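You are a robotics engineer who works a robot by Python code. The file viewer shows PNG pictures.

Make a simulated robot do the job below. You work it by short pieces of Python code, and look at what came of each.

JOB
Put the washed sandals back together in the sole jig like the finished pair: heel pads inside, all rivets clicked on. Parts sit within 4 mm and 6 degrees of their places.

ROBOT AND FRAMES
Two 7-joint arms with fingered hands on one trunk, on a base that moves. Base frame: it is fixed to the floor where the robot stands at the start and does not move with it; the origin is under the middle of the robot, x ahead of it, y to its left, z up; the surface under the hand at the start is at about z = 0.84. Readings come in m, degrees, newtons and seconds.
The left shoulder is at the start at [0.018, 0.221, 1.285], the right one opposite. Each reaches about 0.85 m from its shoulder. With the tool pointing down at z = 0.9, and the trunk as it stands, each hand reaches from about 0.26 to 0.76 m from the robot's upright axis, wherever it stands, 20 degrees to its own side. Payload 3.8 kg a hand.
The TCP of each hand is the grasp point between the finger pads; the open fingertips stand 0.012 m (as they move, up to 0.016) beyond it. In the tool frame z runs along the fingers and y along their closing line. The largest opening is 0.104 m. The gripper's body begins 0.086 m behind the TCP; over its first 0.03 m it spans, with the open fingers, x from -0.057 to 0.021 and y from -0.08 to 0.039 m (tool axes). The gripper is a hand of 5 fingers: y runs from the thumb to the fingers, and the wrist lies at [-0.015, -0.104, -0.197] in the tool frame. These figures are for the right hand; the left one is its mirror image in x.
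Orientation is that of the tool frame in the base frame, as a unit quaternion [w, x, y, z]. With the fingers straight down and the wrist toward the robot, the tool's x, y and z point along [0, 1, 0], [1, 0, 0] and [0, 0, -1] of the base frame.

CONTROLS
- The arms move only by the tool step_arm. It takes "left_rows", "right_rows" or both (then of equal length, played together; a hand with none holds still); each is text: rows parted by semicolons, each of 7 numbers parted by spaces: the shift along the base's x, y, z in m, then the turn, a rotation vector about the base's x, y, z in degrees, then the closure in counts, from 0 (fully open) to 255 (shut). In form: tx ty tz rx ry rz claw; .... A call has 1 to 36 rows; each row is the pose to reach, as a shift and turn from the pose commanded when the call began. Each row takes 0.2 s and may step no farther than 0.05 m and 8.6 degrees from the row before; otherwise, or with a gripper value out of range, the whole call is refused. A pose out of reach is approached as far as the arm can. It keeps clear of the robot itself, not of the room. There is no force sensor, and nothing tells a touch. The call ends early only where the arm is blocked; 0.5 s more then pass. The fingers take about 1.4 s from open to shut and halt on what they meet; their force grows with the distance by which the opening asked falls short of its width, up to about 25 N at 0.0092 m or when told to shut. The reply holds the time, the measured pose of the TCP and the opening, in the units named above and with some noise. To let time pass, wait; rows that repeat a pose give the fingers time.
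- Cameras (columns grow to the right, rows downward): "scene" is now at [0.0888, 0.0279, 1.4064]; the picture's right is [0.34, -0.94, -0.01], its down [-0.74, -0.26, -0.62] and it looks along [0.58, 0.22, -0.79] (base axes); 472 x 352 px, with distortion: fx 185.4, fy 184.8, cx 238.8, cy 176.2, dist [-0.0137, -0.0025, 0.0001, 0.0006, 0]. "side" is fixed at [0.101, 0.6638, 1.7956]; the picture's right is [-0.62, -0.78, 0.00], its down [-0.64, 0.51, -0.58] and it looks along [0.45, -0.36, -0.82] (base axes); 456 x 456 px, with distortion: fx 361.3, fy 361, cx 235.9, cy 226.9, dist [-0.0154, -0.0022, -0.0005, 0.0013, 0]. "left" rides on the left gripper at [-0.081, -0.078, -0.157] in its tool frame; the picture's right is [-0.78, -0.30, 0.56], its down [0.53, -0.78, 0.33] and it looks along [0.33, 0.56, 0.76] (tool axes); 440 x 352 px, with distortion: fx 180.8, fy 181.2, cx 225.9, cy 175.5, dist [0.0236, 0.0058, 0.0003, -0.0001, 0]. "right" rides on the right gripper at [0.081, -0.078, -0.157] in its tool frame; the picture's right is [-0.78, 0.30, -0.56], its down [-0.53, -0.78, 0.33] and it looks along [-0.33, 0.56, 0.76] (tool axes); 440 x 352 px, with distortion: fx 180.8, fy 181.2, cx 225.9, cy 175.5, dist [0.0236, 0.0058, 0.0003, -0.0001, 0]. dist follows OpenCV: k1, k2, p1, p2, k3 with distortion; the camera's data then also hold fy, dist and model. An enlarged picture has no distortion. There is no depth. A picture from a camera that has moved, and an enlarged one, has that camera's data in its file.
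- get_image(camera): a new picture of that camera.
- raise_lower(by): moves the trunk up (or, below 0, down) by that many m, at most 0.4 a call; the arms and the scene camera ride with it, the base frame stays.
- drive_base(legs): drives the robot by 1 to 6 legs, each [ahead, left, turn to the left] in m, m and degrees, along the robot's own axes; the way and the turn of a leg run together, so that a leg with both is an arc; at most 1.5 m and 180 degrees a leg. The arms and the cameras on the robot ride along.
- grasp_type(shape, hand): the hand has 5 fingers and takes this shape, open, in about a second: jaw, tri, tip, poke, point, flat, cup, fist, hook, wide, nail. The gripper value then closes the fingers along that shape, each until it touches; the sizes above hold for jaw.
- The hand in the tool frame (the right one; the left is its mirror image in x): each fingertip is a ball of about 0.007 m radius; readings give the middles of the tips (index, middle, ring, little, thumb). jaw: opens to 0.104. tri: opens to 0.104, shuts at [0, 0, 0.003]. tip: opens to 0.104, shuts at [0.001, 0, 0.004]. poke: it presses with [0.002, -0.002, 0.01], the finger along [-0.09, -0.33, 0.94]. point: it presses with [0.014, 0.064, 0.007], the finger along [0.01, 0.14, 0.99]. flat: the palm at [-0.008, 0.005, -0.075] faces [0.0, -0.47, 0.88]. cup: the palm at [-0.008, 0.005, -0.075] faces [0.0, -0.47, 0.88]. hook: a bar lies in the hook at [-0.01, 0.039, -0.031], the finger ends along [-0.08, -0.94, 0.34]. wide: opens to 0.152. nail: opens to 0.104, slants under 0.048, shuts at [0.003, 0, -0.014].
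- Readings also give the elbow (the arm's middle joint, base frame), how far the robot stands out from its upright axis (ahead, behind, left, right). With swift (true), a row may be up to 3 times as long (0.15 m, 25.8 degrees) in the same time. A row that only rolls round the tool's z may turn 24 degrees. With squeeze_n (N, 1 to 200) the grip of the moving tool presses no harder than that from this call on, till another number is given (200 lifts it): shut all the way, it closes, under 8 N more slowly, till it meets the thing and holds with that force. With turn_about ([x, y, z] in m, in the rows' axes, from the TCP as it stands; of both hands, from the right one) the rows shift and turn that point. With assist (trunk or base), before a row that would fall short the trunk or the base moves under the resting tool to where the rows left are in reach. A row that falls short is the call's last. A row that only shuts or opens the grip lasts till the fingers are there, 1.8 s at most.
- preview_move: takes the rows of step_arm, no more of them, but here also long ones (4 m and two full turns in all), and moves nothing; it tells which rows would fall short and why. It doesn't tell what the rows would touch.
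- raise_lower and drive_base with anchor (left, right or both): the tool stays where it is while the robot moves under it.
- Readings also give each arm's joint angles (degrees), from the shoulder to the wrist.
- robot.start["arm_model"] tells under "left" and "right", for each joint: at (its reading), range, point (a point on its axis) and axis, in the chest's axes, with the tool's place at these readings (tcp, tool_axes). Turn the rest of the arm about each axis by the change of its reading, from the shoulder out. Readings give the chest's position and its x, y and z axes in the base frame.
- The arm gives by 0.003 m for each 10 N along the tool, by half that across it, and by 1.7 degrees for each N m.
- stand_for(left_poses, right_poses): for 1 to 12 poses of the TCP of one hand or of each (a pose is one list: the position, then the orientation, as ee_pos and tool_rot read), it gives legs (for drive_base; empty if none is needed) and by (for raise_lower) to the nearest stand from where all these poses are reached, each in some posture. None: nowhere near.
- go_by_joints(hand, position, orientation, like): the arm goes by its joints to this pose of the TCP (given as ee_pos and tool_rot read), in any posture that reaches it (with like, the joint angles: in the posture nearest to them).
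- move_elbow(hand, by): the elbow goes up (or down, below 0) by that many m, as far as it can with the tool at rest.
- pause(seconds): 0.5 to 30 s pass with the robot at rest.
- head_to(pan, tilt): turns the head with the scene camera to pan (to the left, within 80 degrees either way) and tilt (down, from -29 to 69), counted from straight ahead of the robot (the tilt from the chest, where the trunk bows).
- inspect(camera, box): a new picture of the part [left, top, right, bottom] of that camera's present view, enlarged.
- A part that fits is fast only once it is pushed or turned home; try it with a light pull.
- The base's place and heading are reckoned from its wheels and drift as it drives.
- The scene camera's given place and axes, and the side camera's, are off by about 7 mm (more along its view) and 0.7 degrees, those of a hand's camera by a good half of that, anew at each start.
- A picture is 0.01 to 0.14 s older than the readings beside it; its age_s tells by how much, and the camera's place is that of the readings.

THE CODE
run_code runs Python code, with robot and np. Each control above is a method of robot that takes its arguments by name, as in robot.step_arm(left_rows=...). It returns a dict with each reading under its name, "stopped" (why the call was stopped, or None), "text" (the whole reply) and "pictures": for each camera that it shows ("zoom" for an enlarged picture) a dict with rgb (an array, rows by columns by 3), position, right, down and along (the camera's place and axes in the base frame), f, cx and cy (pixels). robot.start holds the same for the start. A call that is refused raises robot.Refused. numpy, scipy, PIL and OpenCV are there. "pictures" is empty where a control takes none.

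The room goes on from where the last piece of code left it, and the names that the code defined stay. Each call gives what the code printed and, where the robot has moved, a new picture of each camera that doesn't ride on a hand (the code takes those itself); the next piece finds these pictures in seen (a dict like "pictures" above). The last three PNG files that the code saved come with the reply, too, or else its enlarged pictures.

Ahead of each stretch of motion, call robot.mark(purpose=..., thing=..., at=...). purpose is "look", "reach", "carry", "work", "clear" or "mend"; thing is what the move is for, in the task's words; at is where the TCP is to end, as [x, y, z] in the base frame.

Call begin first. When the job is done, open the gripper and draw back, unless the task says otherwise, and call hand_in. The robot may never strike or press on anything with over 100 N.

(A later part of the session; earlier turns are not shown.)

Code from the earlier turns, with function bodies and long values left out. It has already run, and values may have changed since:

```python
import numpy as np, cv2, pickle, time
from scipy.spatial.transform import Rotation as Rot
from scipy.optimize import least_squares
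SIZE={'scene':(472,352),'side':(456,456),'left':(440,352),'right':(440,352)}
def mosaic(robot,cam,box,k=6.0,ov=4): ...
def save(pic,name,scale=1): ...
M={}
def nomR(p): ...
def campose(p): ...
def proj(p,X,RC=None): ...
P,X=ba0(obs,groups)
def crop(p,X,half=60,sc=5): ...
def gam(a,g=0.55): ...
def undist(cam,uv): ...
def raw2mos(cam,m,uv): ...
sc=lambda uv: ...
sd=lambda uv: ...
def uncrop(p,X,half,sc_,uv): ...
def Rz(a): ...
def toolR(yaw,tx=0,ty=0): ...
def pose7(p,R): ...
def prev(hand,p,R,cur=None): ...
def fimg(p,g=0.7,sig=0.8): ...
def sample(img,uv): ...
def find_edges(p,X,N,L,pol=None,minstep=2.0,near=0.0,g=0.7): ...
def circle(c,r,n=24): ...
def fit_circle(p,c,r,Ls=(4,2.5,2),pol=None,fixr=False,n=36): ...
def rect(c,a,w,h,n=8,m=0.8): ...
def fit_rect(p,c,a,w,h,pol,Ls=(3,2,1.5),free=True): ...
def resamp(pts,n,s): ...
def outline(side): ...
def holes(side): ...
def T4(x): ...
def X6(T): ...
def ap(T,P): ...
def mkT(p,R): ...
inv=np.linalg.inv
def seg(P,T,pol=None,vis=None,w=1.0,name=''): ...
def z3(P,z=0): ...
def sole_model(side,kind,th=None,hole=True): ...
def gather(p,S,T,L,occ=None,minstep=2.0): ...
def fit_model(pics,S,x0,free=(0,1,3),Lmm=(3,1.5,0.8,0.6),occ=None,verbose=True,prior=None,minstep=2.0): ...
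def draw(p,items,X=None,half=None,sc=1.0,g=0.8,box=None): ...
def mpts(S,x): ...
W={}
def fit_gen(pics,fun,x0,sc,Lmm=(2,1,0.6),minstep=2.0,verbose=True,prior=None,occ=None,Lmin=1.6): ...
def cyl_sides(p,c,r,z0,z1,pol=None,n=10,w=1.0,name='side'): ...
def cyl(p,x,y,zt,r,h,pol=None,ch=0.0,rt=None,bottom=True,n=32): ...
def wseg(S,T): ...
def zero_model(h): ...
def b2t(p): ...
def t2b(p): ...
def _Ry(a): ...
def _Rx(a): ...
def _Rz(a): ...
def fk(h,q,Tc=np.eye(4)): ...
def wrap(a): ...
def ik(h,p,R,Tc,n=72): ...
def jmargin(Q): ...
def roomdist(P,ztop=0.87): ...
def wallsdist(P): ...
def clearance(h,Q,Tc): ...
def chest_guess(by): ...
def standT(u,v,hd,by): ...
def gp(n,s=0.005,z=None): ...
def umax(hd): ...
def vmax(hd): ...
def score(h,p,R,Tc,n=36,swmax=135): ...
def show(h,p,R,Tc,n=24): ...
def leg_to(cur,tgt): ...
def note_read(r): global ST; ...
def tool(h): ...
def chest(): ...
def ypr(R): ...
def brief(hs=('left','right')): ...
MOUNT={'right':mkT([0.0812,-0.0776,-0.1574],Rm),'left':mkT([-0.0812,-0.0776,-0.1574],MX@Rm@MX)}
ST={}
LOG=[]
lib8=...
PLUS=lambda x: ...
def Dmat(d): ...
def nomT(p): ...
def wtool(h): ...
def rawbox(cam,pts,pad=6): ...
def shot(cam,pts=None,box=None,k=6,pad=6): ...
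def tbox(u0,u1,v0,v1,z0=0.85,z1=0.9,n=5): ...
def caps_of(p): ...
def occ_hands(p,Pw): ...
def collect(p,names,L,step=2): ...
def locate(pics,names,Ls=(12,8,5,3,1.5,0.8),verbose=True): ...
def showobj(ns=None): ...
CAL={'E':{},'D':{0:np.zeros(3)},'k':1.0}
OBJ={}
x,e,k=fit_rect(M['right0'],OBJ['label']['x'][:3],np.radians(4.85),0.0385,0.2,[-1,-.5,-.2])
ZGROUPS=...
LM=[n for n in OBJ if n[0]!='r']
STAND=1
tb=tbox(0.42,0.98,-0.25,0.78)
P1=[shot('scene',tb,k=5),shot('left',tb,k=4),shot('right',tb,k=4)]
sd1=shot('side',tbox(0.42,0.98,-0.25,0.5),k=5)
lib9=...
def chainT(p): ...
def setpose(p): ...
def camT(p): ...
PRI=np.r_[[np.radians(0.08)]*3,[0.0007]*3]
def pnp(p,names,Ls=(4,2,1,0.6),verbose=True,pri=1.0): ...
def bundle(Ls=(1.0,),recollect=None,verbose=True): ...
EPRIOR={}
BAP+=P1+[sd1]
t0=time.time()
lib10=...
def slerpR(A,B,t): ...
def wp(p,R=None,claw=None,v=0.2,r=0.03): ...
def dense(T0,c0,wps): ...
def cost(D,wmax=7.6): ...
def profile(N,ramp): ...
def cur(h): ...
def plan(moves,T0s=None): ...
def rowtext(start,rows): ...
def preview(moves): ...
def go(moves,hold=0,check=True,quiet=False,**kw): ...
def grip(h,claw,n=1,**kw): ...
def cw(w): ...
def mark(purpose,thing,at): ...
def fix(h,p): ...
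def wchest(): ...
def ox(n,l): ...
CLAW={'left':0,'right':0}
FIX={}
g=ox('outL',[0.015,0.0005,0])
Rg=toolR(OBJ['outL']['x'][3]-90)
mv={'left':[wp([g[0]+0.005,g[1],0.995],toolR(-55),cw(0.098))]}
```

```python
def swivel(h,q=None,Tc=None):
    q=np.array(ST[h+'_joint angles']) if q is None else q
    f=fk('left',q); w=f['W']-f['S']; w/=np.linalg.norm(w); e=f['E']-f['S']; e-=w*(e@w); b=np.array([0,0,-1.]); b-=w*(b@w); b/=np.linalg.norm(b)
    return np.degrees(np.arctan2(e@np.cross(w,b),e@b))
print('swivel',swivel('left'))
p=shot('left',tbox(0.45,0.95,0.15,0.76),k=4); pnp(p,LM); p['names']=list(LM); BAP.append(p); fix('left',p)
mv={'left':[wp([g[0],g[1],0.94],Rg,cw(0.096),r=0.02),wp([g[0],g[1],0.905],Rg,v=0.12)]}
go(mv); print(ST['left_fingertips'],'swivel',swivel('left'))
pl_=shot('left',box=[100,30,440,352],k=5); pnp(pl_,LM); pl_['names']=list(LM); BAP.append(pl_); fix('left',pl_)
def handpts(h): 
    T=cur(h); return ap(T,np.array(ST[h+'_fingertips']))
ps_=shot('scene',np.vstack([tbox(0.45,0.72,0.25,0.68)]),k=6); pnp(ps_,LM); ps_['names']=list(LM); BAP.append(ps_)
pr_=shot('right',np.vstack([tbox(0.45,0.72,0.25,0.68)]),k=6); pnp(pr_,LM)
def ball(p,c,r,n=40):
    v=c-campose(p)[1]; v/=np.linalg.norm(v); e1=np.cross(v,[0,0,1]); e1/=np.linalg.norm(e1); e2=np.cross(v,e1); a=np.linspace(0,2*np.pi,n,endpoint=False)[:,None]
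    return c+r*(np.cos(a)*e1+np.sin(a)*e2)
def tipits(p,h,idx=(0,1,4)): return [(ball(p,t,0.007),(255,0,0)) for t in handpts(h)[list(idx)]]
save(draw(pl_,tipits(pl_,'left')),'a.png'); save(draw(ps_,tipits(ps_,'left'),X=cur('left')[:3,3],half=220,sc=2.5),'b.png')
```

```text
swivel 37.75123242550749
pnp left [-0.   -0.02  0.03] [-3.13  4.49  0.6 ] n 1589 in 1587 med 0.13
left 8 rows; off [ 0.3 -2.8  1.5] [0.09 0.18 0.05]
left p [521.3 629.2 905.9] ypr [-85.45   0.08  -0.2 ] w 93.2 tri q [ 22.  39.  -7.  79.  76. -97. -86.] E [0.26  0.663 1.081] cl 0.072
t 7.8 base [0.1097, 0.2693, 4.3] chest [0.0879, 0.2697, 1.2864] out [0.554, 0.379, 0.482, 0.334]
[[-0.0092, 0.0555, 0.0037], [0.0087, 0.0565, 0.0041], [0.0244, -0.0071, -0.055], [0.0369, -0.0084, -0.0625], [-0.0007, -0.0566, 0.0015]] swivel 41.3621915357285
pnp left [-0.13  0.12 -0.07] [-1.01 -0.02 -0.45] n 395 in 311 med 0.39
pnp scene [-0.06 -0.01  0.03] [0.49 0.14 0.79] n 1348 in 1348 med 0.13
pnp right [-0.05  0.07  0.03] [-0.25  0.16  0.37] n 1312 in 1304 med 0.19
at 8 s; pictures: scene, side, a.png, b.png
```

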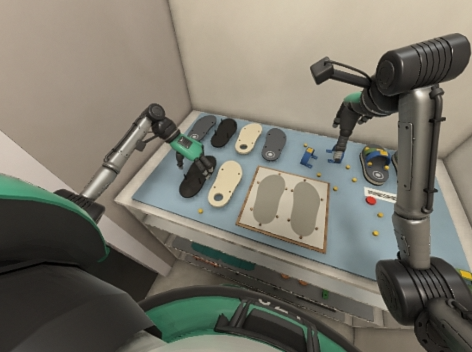

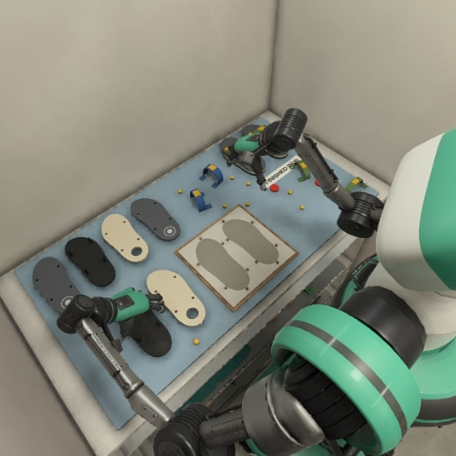

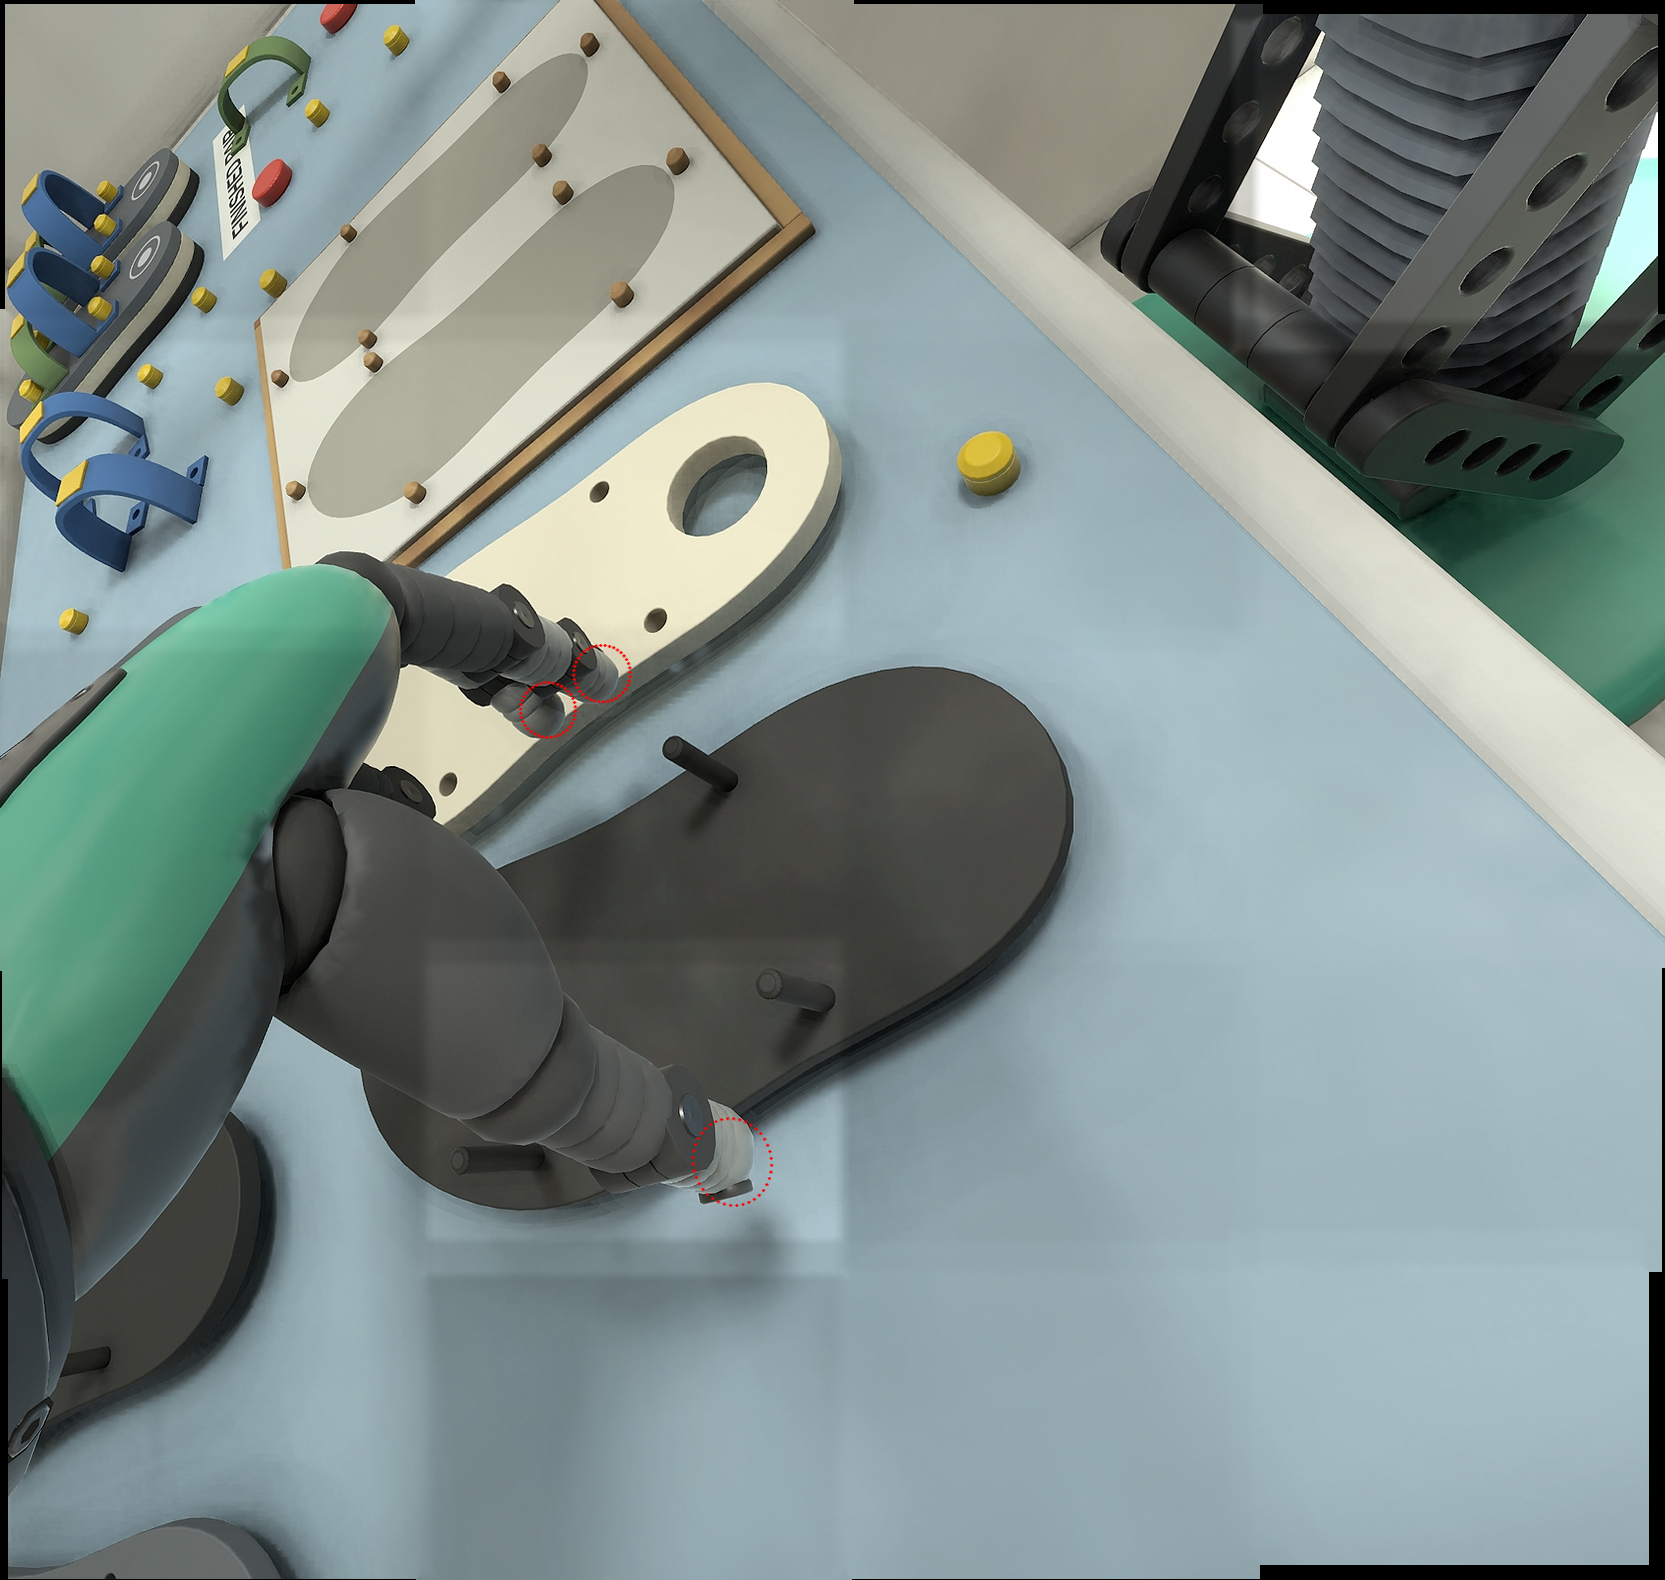

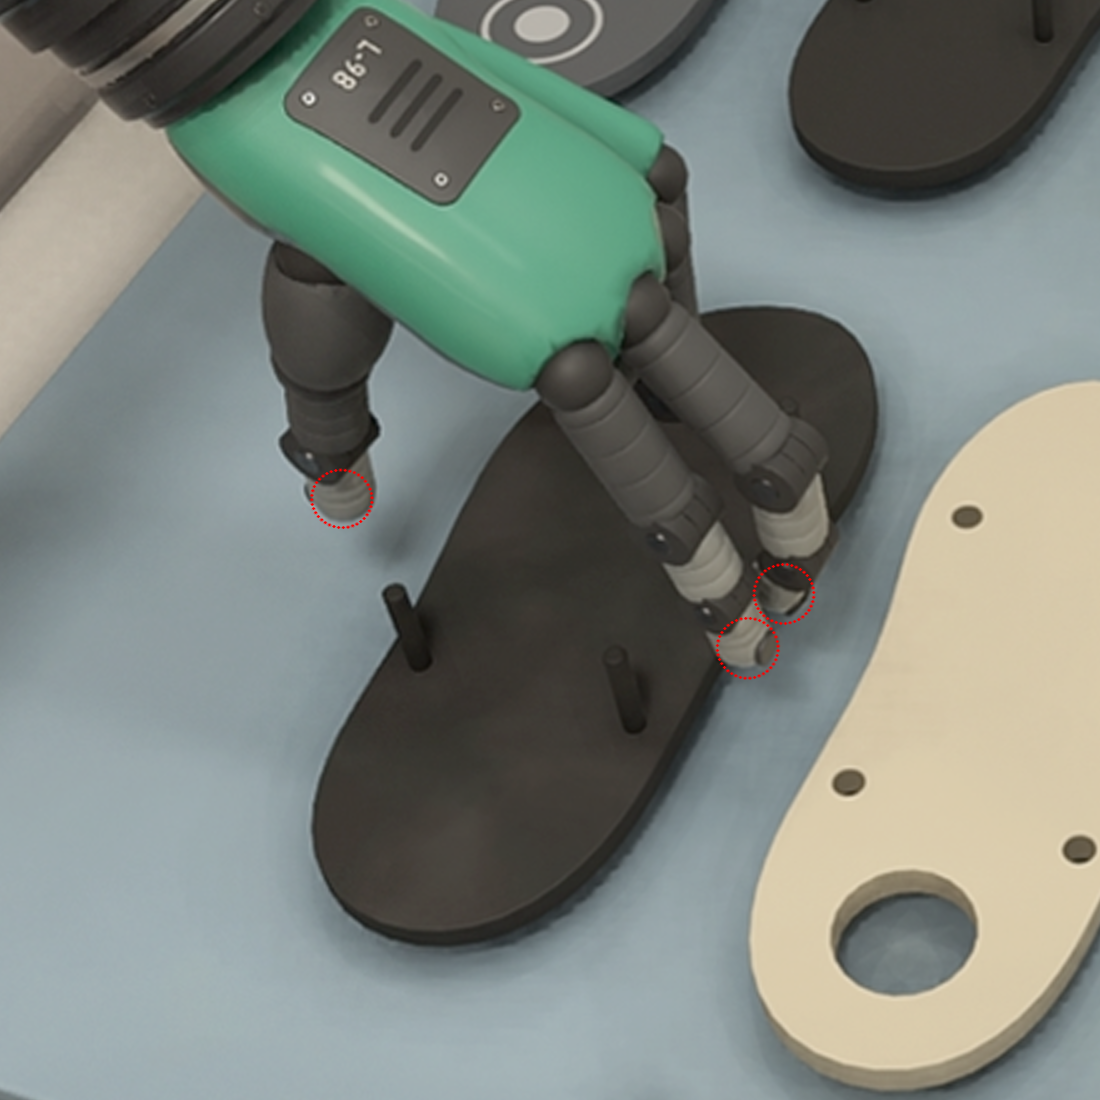

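```python
pl_['dT']=np.zeros(6); pnp(pl_,LM,Ls=(10,7,5,3,2,1,.6),pri=3); Tt=fix('left',pl_); print(Tt[:3,3],ypr(Tt[:3,:3]),ST['left_ee_pos'],tool('left')[:3,3])
for e in LOG:
    Tc=mkT(e['chest position'],np.array(e['chest axes']).T); f=fk('left',e['left_joint angles'],Tc); T=e['cam_left']@inv(MOUNT['left'])
    print(e['t'],e['left_ee_pos'],T[:3,3],f['p'])
its=[(mpts(OBJ[n]['S'],OBJ[n]['x']),(255,0,0)) for n in LM]
save(draw(pl_,its+tipits(pl_,'left')),'a.png'); save(draw(ps_,tipits(ps_,'left'),X=cur('left')[:3,3],half=150,sc=3.5),'b.png'); save(draw(pr_,tipits(pr_,'left'),sc=1),'c.png')
```

```text
pnp left [ 0.04  0.11 -0.04] [-1.57  7.93 -0.82] n 1186 in 1174 med 0.16
[0.5172 0.6419 0.9049] [-85.1599   0.0941  -0.3166] [0.5215, 0.6295, 0.9057] [0.5213 0.6292 0.9059]
0.0 [0.4826, 0.3226, 1.1116] [0.4799 0.3226 1.1107] [0.4803 0.3238 1.1109]
2.5 [0.5644, 0.6335, 1.1104] [0.5645 0.6331 1.1096] [0.5652 0.6327 1.1107]
3.4 [0.5635, 0.6301, 1.1112] [0.5623 0.6313 1.1097] [0.5644 0.6307 1.1114]
5.8 [0.5257, 0.6382, 0.9961] [0.5253 0.638  0.9937] [0.525  0.637  0.9952]
7.8 [0.5215, 0.6295, 0.9057] [0.5213 0.6292 0.9059] [0.5205 0.6292 0.9061]
at 8 s; pictures: a.png, b.png, c.png
```

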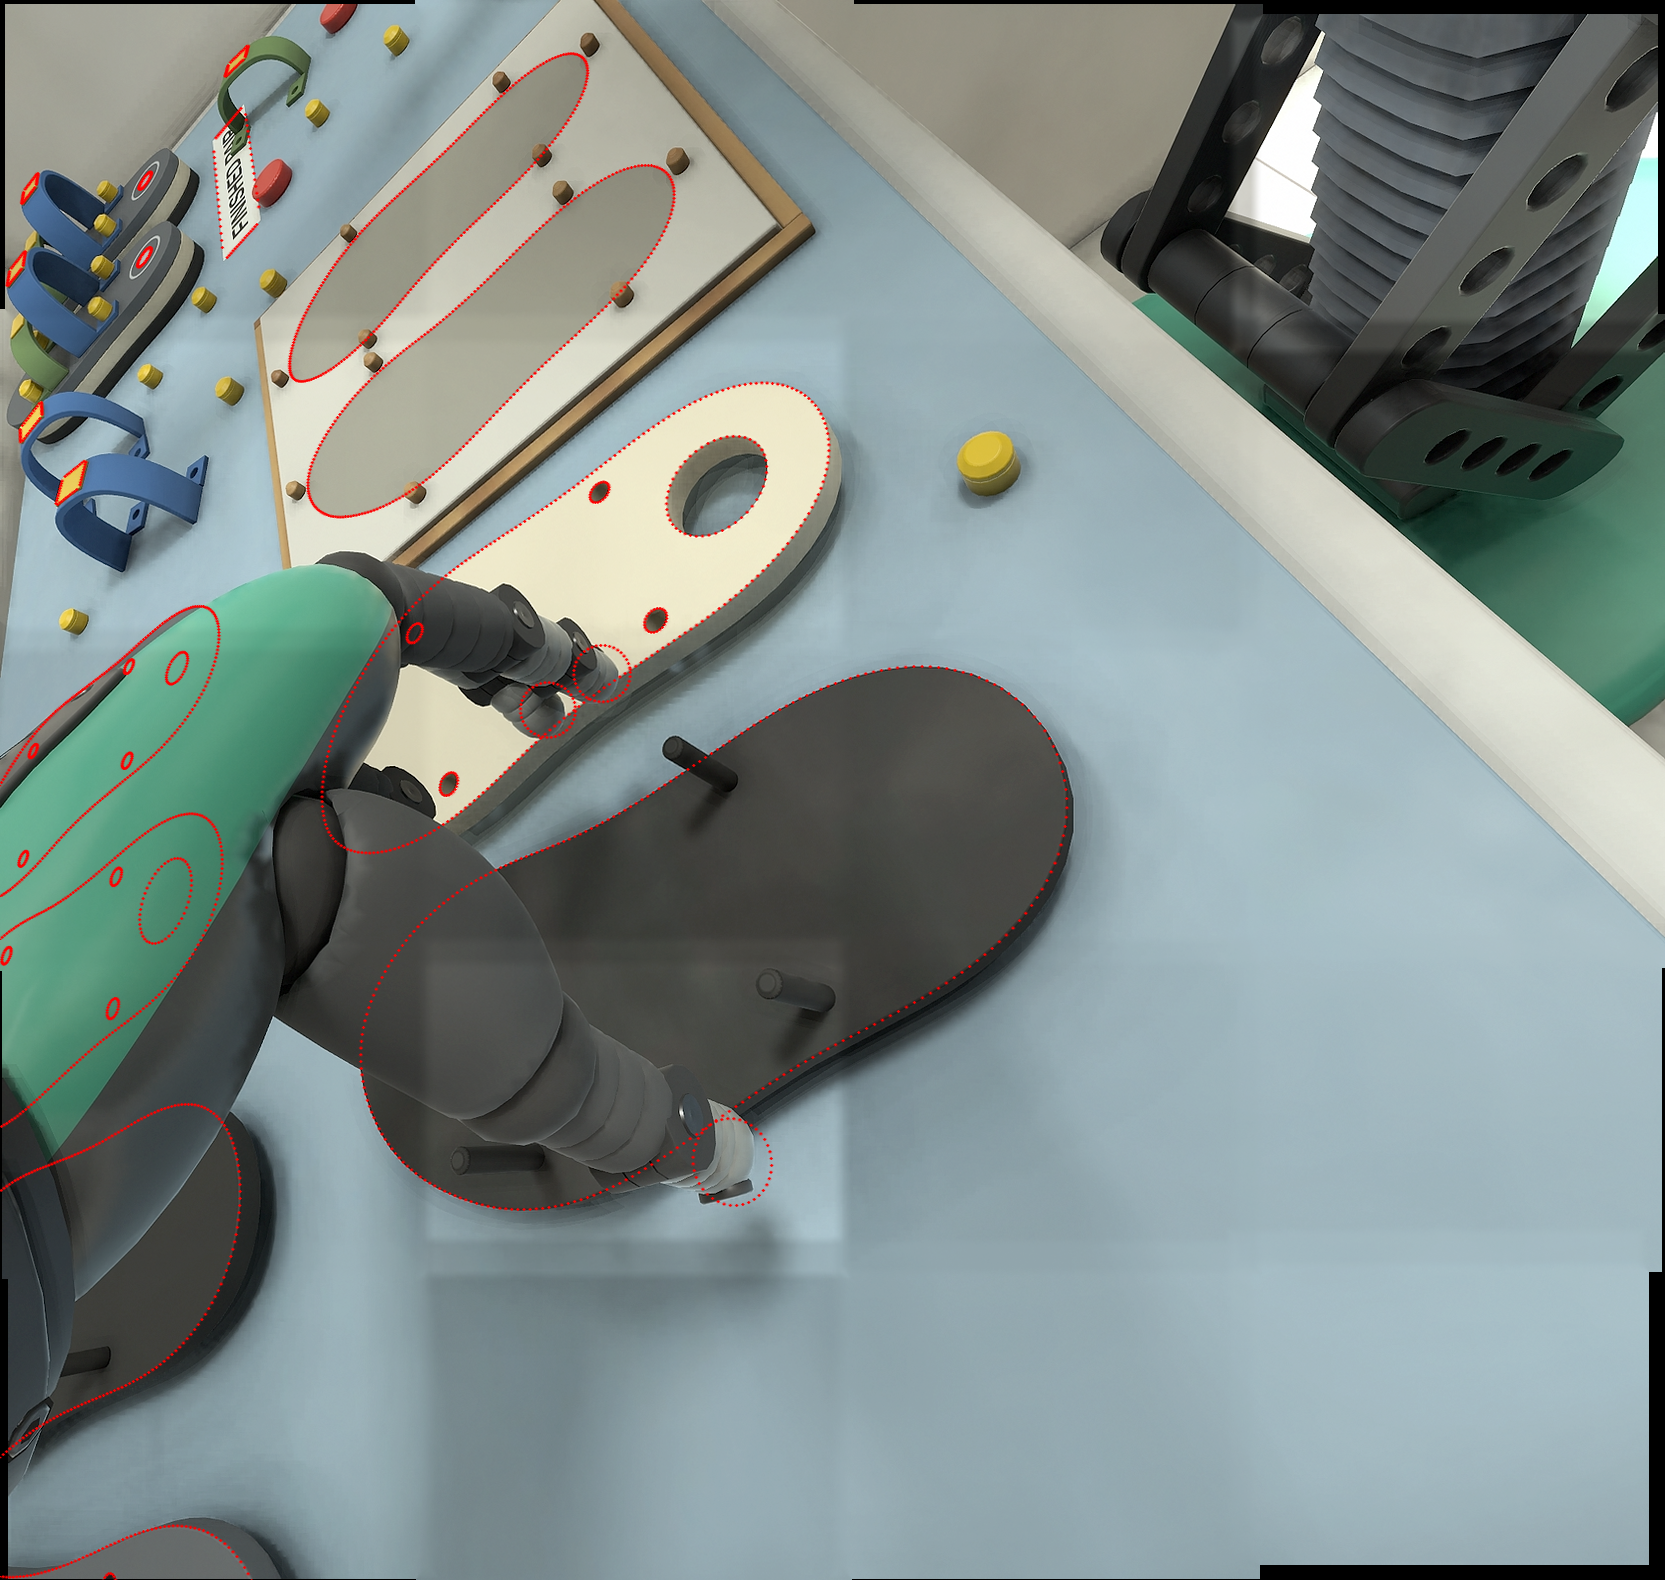

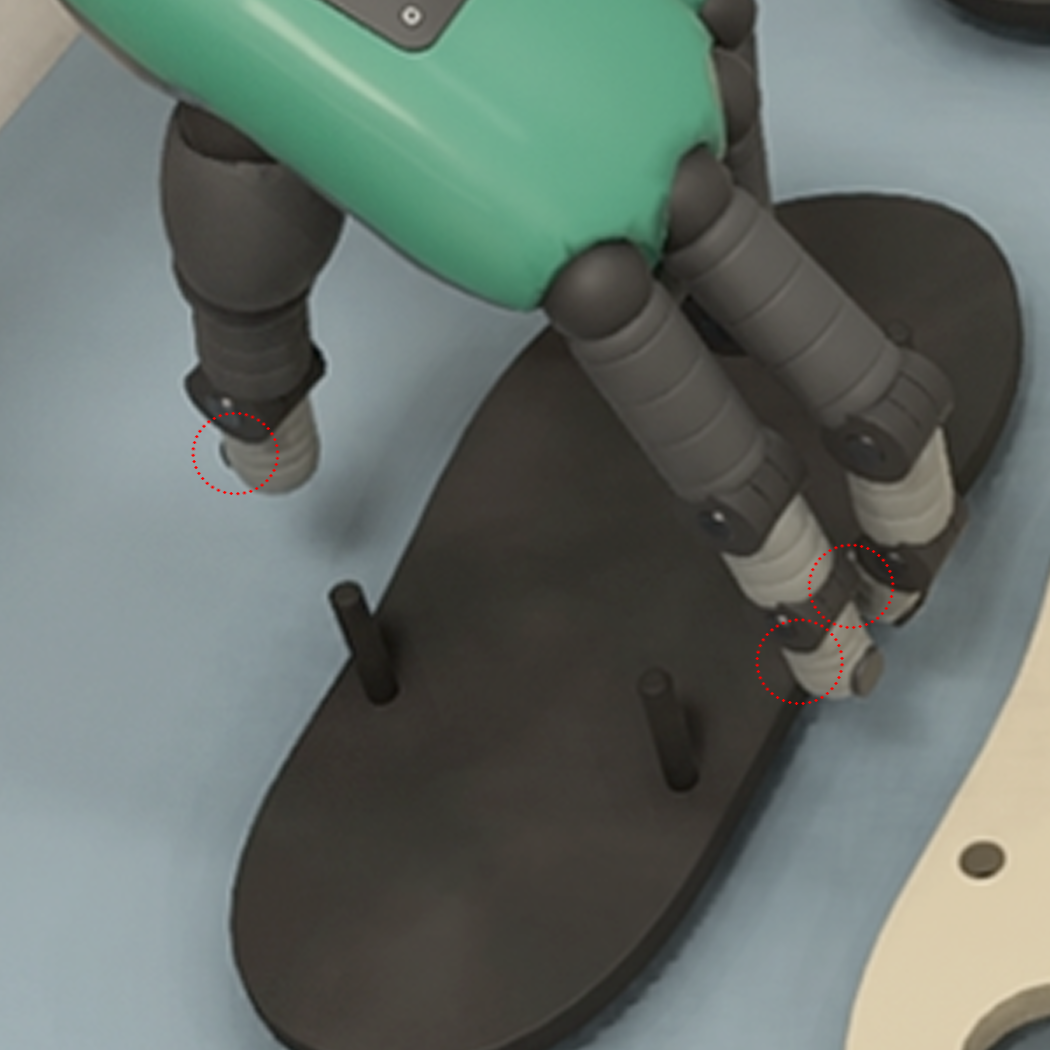

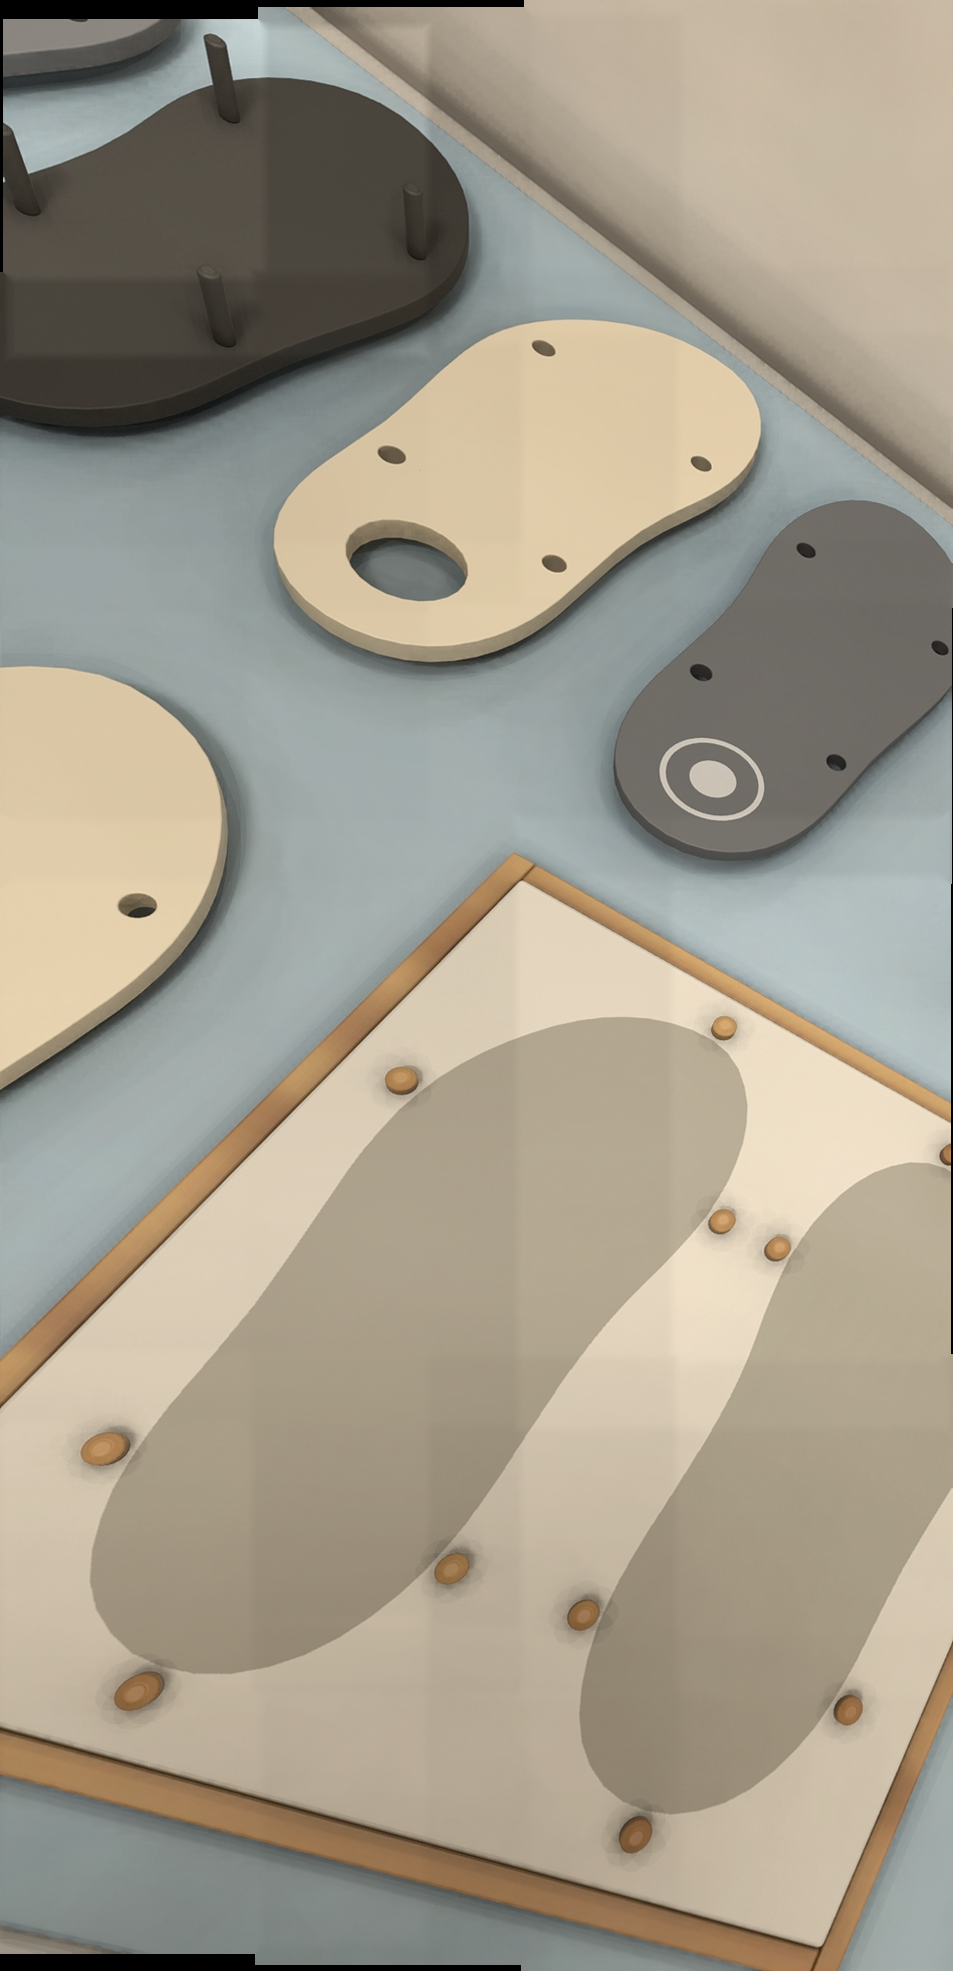

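```python
lib9=lib9.replace("x[6*i:6*i+3]/np.radians(0.45*s),x[6*i+3:6*i+6]/(0.0045*s)","x[6*i:6*i+3]/np.radians(0.6*s),x[6*i+3:6*i+6]/(0.007*s)")
open('/workdir/lib9.py','w').write(lib9); exec(lib9)
for p in (pl_,): p.pop('cor',None)
bundle(Ls=(1,0.7)); showobj(['outL','jigL','midR','label'])
Tt=fix('left',pl_); print(Tt[:3,3],ypr(Tt[:3,:3]),wtool('left')[:3,3])
pd_=shot('side',handpts('left'),k=6,pad=15)
a=draw(pl_,tipits(pl_,'left'),X=handpts('left')[0],half=110,sc=3); b=draw(pl_,tipits(pl_,'left'),X=handpts('left')[4],half=110,sc=3)
c=draw(ps_,tipits(ps_,'left'),X=cur('left')[:3,3],half=132,sc=2.5); d=draw(pd_,tipits(pd_,'left'),X=cur('left')[:3,3],half=165,sc=2)
save(np.vstack([np.hstack([a,b]),np.hstack([c,d])]),'a.png')
```

```text
scene [0.12 0.21 0.46] [ 0.92 -3.96 -5.02] sd [1.46 1.68 2.19]
side [ 0.39 -0.17 -0.  ] [ 4.26 -3.13  2.28] sd [1.51 1.47 2.92]
left [ 0.34 -0.31 -0.18] [ 4.77  1.23 -6.51] sd [1.35 0.97 1.7 ]
right [0.42 0.05 0.25] [-0.97  3.12  3.3 ] sd [1.64 1.35 1.81]
D 1 [-0.97  4.29] 0.313
k 0.9978 sd z 2.39
  scene 0 [ 0.01  0.01 -0.01] [-0.11 -0.13 -0.11] 1047 0.11
  side 0 [0. 0. 0.] [ 0. -0.  0.] 1002 0.13
  left 0 [ 0.06 -0.07 -0.04] [ 0.1   0.41 -0.54] 660 0.13
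  right 0 [-0.03  0.02  0.04] [ 0.15 -0.05 -0.36] 461 0.12
  scene 1 [0.01 0.   0.  ] [-0.    0.14 -0.09] 787 0.11
  left 1 [-0.04  0.01  0.03] [ 0.08 -0.37  0.15] 657 0.13
  right 1 [ 0.05 -0.01 -0.02] [-0.17 -0.03  0.22] 625 0.13
  side 1 [-0. -0. -0.] [-0.  0. -0.] 523 0.13
  left 1 [-0.01 -0.04  0.03] [-0.38 -0.31  0.74] 701 0.13
  left 1 [ 0.01  0.08 -0.03] [ 0.25  0.4  -0.29] 690 0.14
  scene 1 [-0.02 -0.01  0.01] [ 0.1  -0.    0.23] 475 0.13
outL [497.77 634.13 867.55   4.79]
jigL [516.09 356.68 858.43   4.79]
midR [507.5  518.51 869.78   4.85]
label [726.99 -49.69 850.45   4.79]
[0.5186 0.6335 0.9055] [-85.1491   0.1075  -0.2811] [0.5186 0.633  0.9059]
at 8 s; pictures: a.png
```

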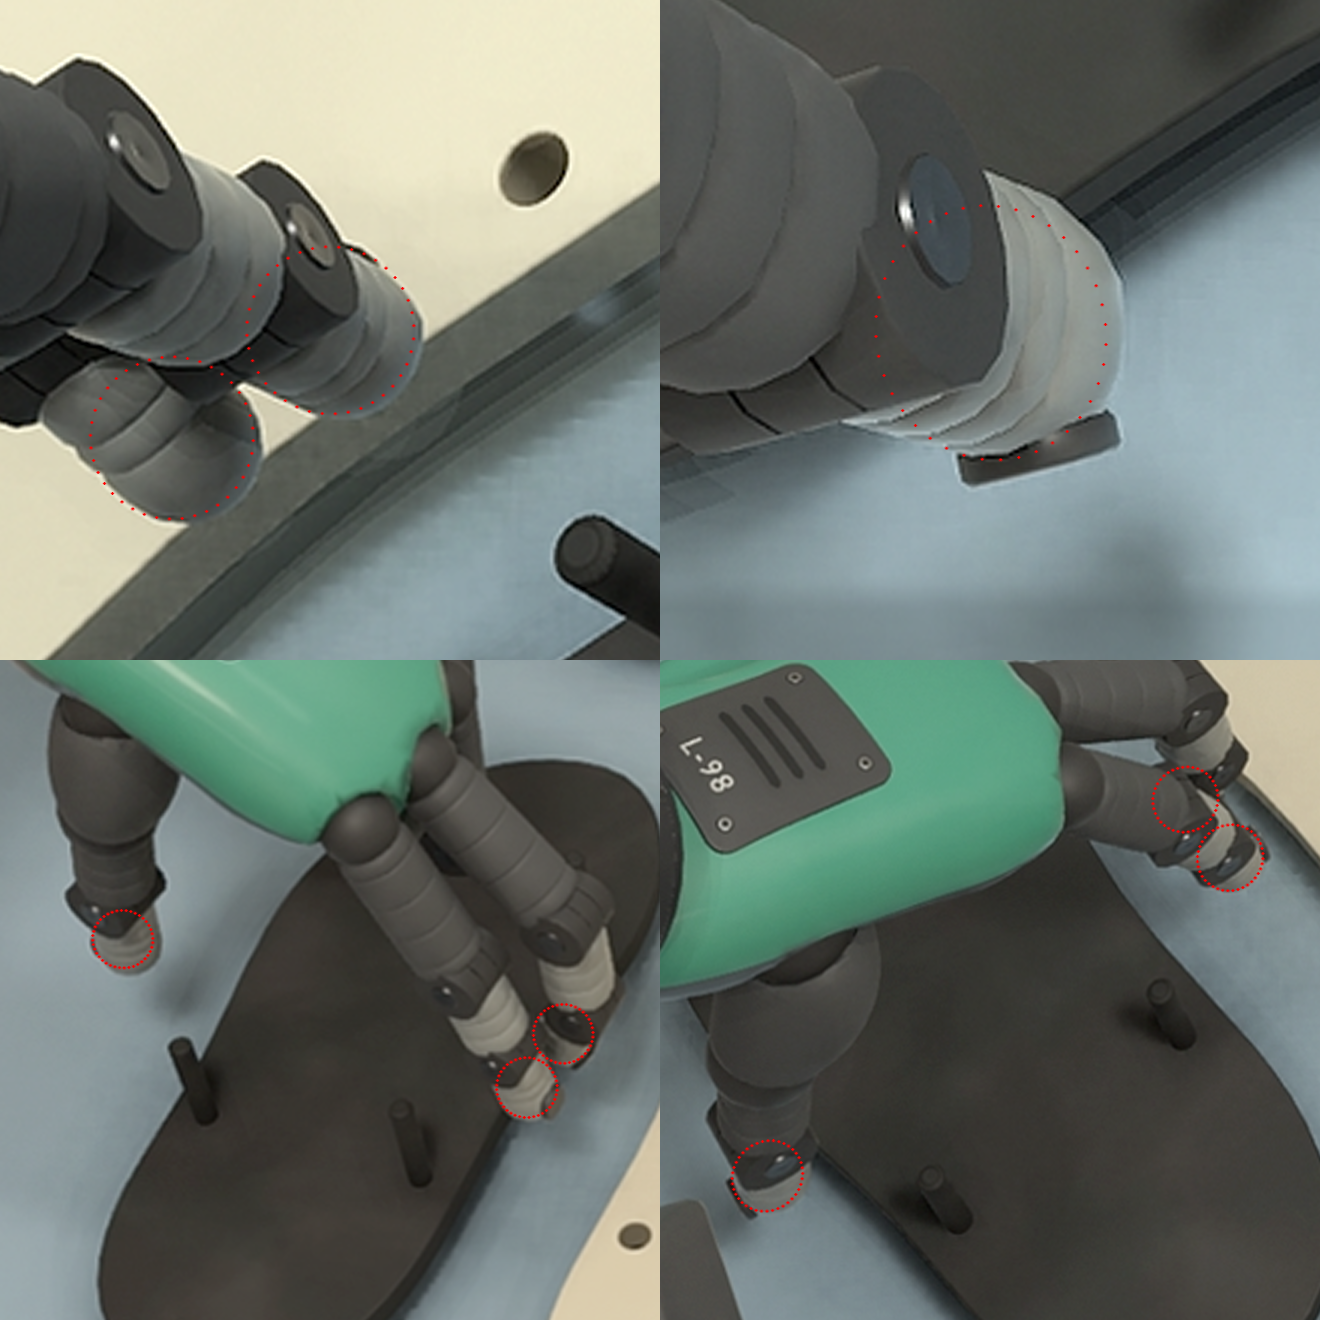

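```python
lib11=r'''
TIPR=[0.007,0.007,0.007,0.007,0.008]
def ball(p,c,r,n=40):
    v=c-campose(p)[1]; v/=np.linalg.norm(v); e1=np.cross(v,[0,0,1]); e1/=np.linalg.norm(e1); e2=np.cross(v,e1); a=np.linspace(0,2*np.pi,n,endpoint=False)[:,None]
    return c+r*(np.cos(a)*e1+np.sin(a)*e2)
def handpts(h): return ap(cur(h),np.array(ST[h+'_fingertips']))
def tipits(p,h,idx=(0,1,4)): return [(ball(p,handpts(h)[i],TIPR[i]),(255,0,0)) for i in idx]
def fit_tip(p,c,r,down,arc=(-85,85),Lmm=(2,1.2,0.8)):
    """centre of a fingertip's ball, moved across the line of sight; down: the finger's direction"""
    v=c-campose(p)[1]; v/=np.linalg.norm(v); e1=down-v*(v@down); e1/=np.linalg.norm(e1); e2=np.cross(v,e1); a=np.radians(np.linspace(*arc,40))[:,None]
    def fun(p,x): return [seg(c+x[0]*e1+x[1]*e2+r*(np.cos(a)*e1+np.sin(a)*e2),-np.sin(a)*e1+np.cos(a)*e2)]
    x=fit_gen([p],fun,[0,0],[1e-3,1e-3],Lmm=Lmm,verbose=False)
    return c+x[0]*e1+x[1]*e2,fun(p,x)[0]['P'],x
def tip_obs(p,h,idx,tips=None):
    Tt=camT(p)@inv(MOUNT[h]@PLUS(CAL['E'][h])); tips=p['tips'] if tips is None else tips; its=[]
    for i in idx:
        c,P,x=fit_tip(p,ap(Tt,tips[i]),TIPR[i],Tt[:3,2]); b=ap(inv(camT(p)),c); TIPOBS[h].append((np.array(tips[i]),b/np.linalg.norm(b))); its.append((P,(0,255,0))); print(h,i,(x*1000).round(2))
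    return its
def tip_prior(h,sig=0.0007):
    def res(E):
        T=inv(MOUNT[h]@PLUS(E)); return np.concatenate([np.cross(ap(T,t),b)/sig for t,b in TIPOBS[h]])
    E=np.array(CAL['E'][h]); r0=res(E); J=np.stack([(res(E+np.eye(6)[i]*1e-6)-r0)/1e-6 for i in range(6)],1)
    EPRIOR[h]=(E-np.linalg.lstsq(J,r0,rcond=None)[0],J)
'''
open('/workdir/lib11.py','w').write(lib11); exec(lib11)
TIPOBS={'left':[],'right':[]}
its=tip_obs(pl_,'left',(0,1,4))
a=draw(pl_,its,X=handpts('left')[0],half=110,sc=2.5); b=draw(pl_,its,X=handpts('left')[4],half=110,sc=2.5)
ims=[np.hstack([a,b])]
for h in('left','right'):
    p=M[h+'0f']; p['stand']=0; p['dT']=M[h+'0']['dT']; setpose(p); tips=np.array(robot.start[h+'_fingertips'])
    its=tip_obs(p,h,(0,1,2,4),tips); Tt=camT(p)@inv(MOUNT[h]@PLUS(CAL['E'][h]))
    ims.append(np.hstack([draw(p,its,X=ap(Tt,tips[i]),half=110,sc=2.5) for i in(1,4)]))
save(np.vstack(ims),'a.png')
```

```text
left 0 [0.94 0.12]
left 1 [ 0.6  -0.05]
left 4 [-0.01 -0.51]
left 0 [ 0.62 -1.02]
left 1 [ 1.06 -1.  ]
left 2 [ 0.27 -0.86]
left 4 [ 0.91 -0.44]
right 0 [ 1.06 -1.35]
right 1 [ 1.54 -0.48]
right 2 [ 0.62 -0.12]
right 4 [-0.44 -0.42]
at 8 s; pictures: a.png
```

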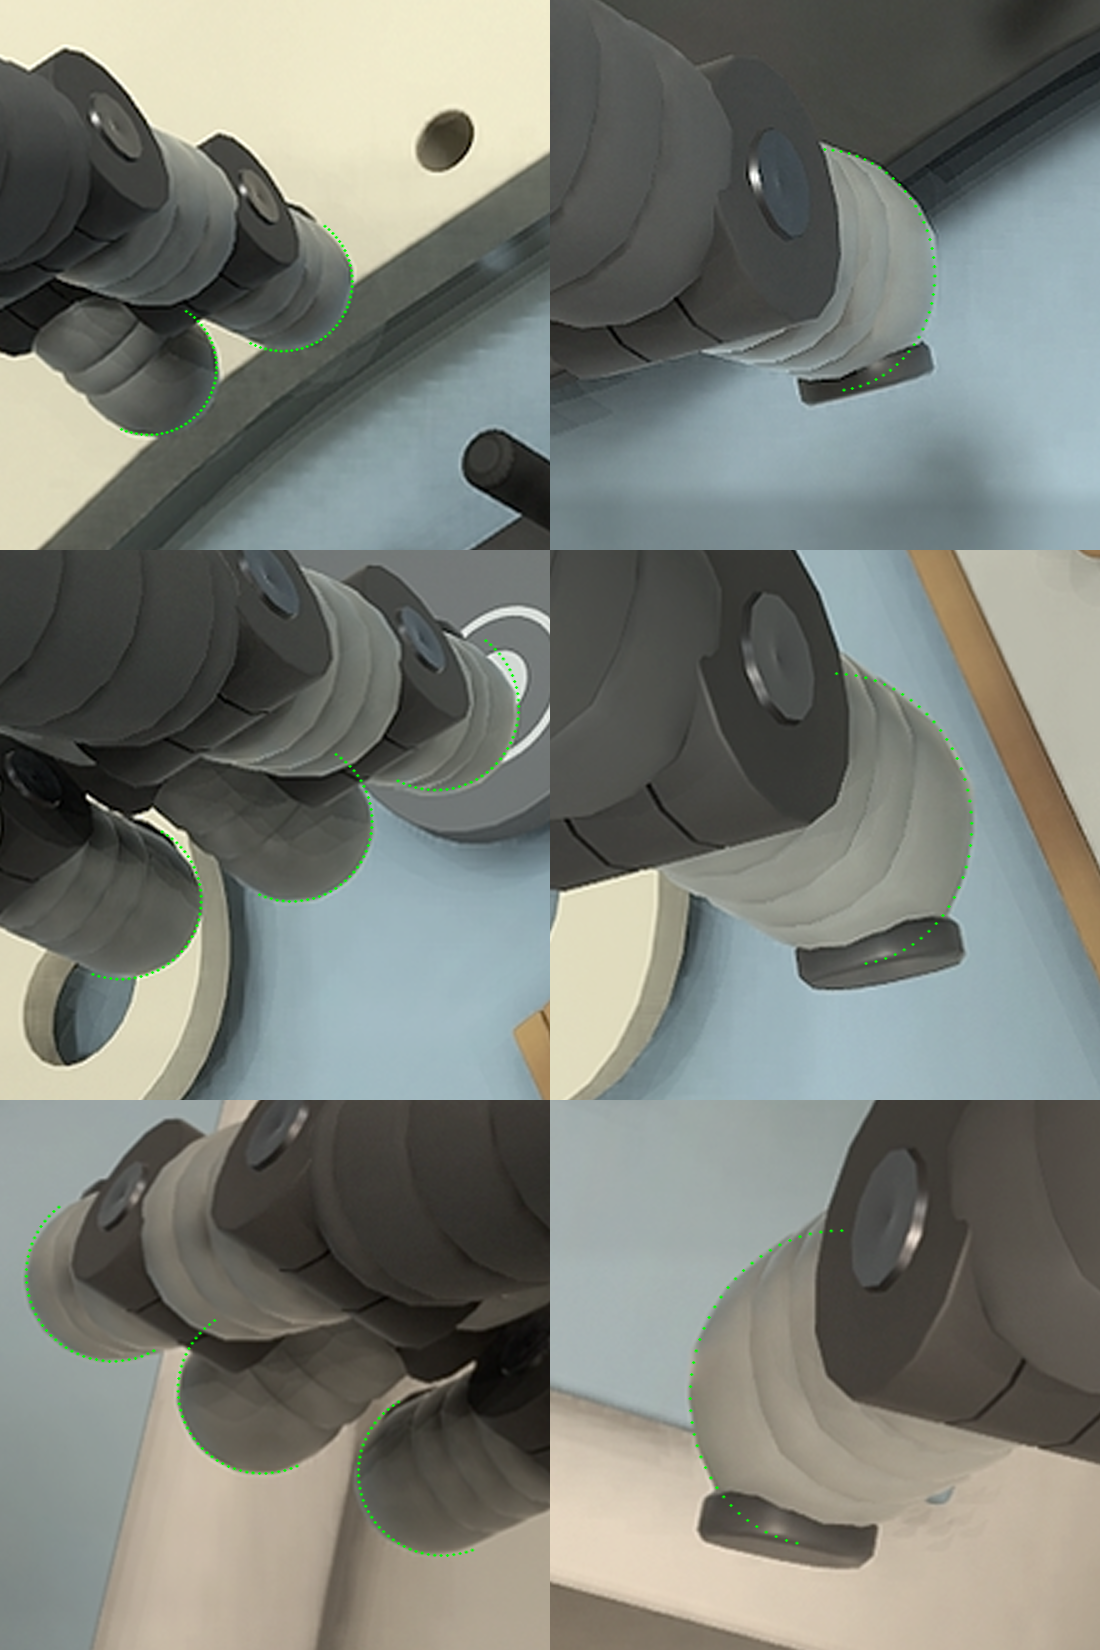

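```python
for h in('left','right'): tip_prior(h)
bundle(Ls=(0.7,)); showobj(['outL','jigL','midR','label'])
Tt=fix('left',pl_); print(Tt[:3,3],ypr(Tt[:3,:3]),wtool('left')[:3,3])
print('tips in sole frame',ap(inv(T4(OBJ['outL']['x'])),handpts('left'))*1000)
```

```text
scene [0.12 0.19 0.42] [ 0.77 -4.86 -5.56] sd [0.93 0.63 0.93]
side [ 0.39 -0.19 -0.03] [ 4.39 -3.49  1.58] sd [1.22 0.76 1.56]
left [ 0.32 -0.33 -0.21] [ 4.08  1.21 -7.36] sd [0.31 0.35 0.64]
right [0.44 0.04 0.23] [-0.67  2.25  2.35] sd [0.43 0.39 0.77]
D 1 [-1.28  4.18] 0.312
k 0.9974 sd z 0.87
  scene 0 [ 0.01  0.   -0.01] [-0.15 -0.15 -0.11] 1048 0.11
  side 0 [0. 0. 0.] [ 0. -0.  0.] 1002 0.13
  left 0 [ 0.06 -0.07 -0.04] [ 0.29  0.51 -0.54] 658 0.13
  right 0 [-0.04  0.01  0.03] [ 0.04 -0.13 -0.46] 461 0.11
  scene 1 [0.01 0.   0.  ] [ 0.02  0.15 -0.09] 786 0.11
  left 1 [-0.03  0.    0.03] [ 0.33 -0.25  0.15] 657 0.13
  right 1 [ 0.05 -0.02 -0.03] [-0.21 -0.1   0.1 ] 624 0.12
  side 1 [-0. -0. -0.] [-0.  0. -0.] 523 0.13
  left 1 [-0.   -0.04  0.04] [-0.43 -0.39  0.82] 698 0.13
  left 1 [ 0.02  0.08 -0.03] [-0.01  0.38 -0.17] 691 0.14
  scene 1 [-0.02 -0.01  0.01] [0.12 0.01 0.23] 476 0.13
outL [497.44 634.34 868.8    4.82]
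jigL [515.93 357.05 859.69   4.82]
midR [507.24 518.79 871.03   4.89]
label [726.98 -48.99 851.73   4.83]
[0.518  0.6333 0.9056] [-85.1554   0.1044  -0.2823] [0.5183 0.6329 0.9059]
tips in sole frame [[ 11.1991 -58.2493  33.0234]
 [ 29.0973 -59.2421  32.5334]
 [ 45.0657   4.2559  91.6711]
 [ 57.602    5.5468  99.1118]
 [ 19.67    53.8496  35.3857]]
at 8 s; pictures: none, as the robot has not moved
```

```python
g=ox('outL',[0.015,0.0007,-0.0003]); Rg=toolR(OBJ['outL']['x'][3]-90,-1.2,0)
mark('reach','left outsole',g)
go({'left':[wp(g+[0,0,0.015],Rg,v=0.12,r=0.01),wp(g,Rg,v=0.08)]})
def look(h,names,box=None,k=5,Ls=(4,2,1,.6),keep=False):
    p=shot(h,box=box or ([110,60,400,310] if h=='left' else [50,60,340,310]),k=k); pnp(p,names,Ls=Ls); T=fix(h,p)
    print(h,'true',(T[:3,3]*1000).round(2),ypr(T[:3,:3]).round(2))
    if keep: p['names']=list(names); BAP.append(p)
    return p
p=look('left',LM,keep=True)
print('tips in sole frame',(ap(inv(T4(OBJ['outL']['x'])),handpts('left'))*1000).round(1)[[0,1,4]])
save(draw(p,tipits(p,'left'),sc=0.9),'a.png')
```

```text
left 4 rows; off [-0.   2.9 -0.4] [ 0.07 -0.14 -0.02]
left p [515.7 635.1 868.4] ypr [-85.5   -1.17   0.23] w 93.2 tri q [ 20.  38.  -7.  75.  76. -94. -92.] E [0.254 0.658 1.074] cl 0.063
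t 8.8 base [0.1097, 0.2693, 4.3] chest [0.0881, 0.2696, 1.2864] out [0.554, 0.379, 0.49, 0.334]
pnp left [-0.01  0.07 -0.01] [ 0.2  -0.82  0.14] n 763 in 760 med 0.11
left true [512.64 638.08 868.43] [-85.2   -1.12   0.18]
tips in sole frame [[  6.2 -53.1  -3. ]
 [ 24.1 -54.1  -3.3]
 [ 14.8  59.   -3. ]]
at 9 s; pictures: scene, side, a.png
```

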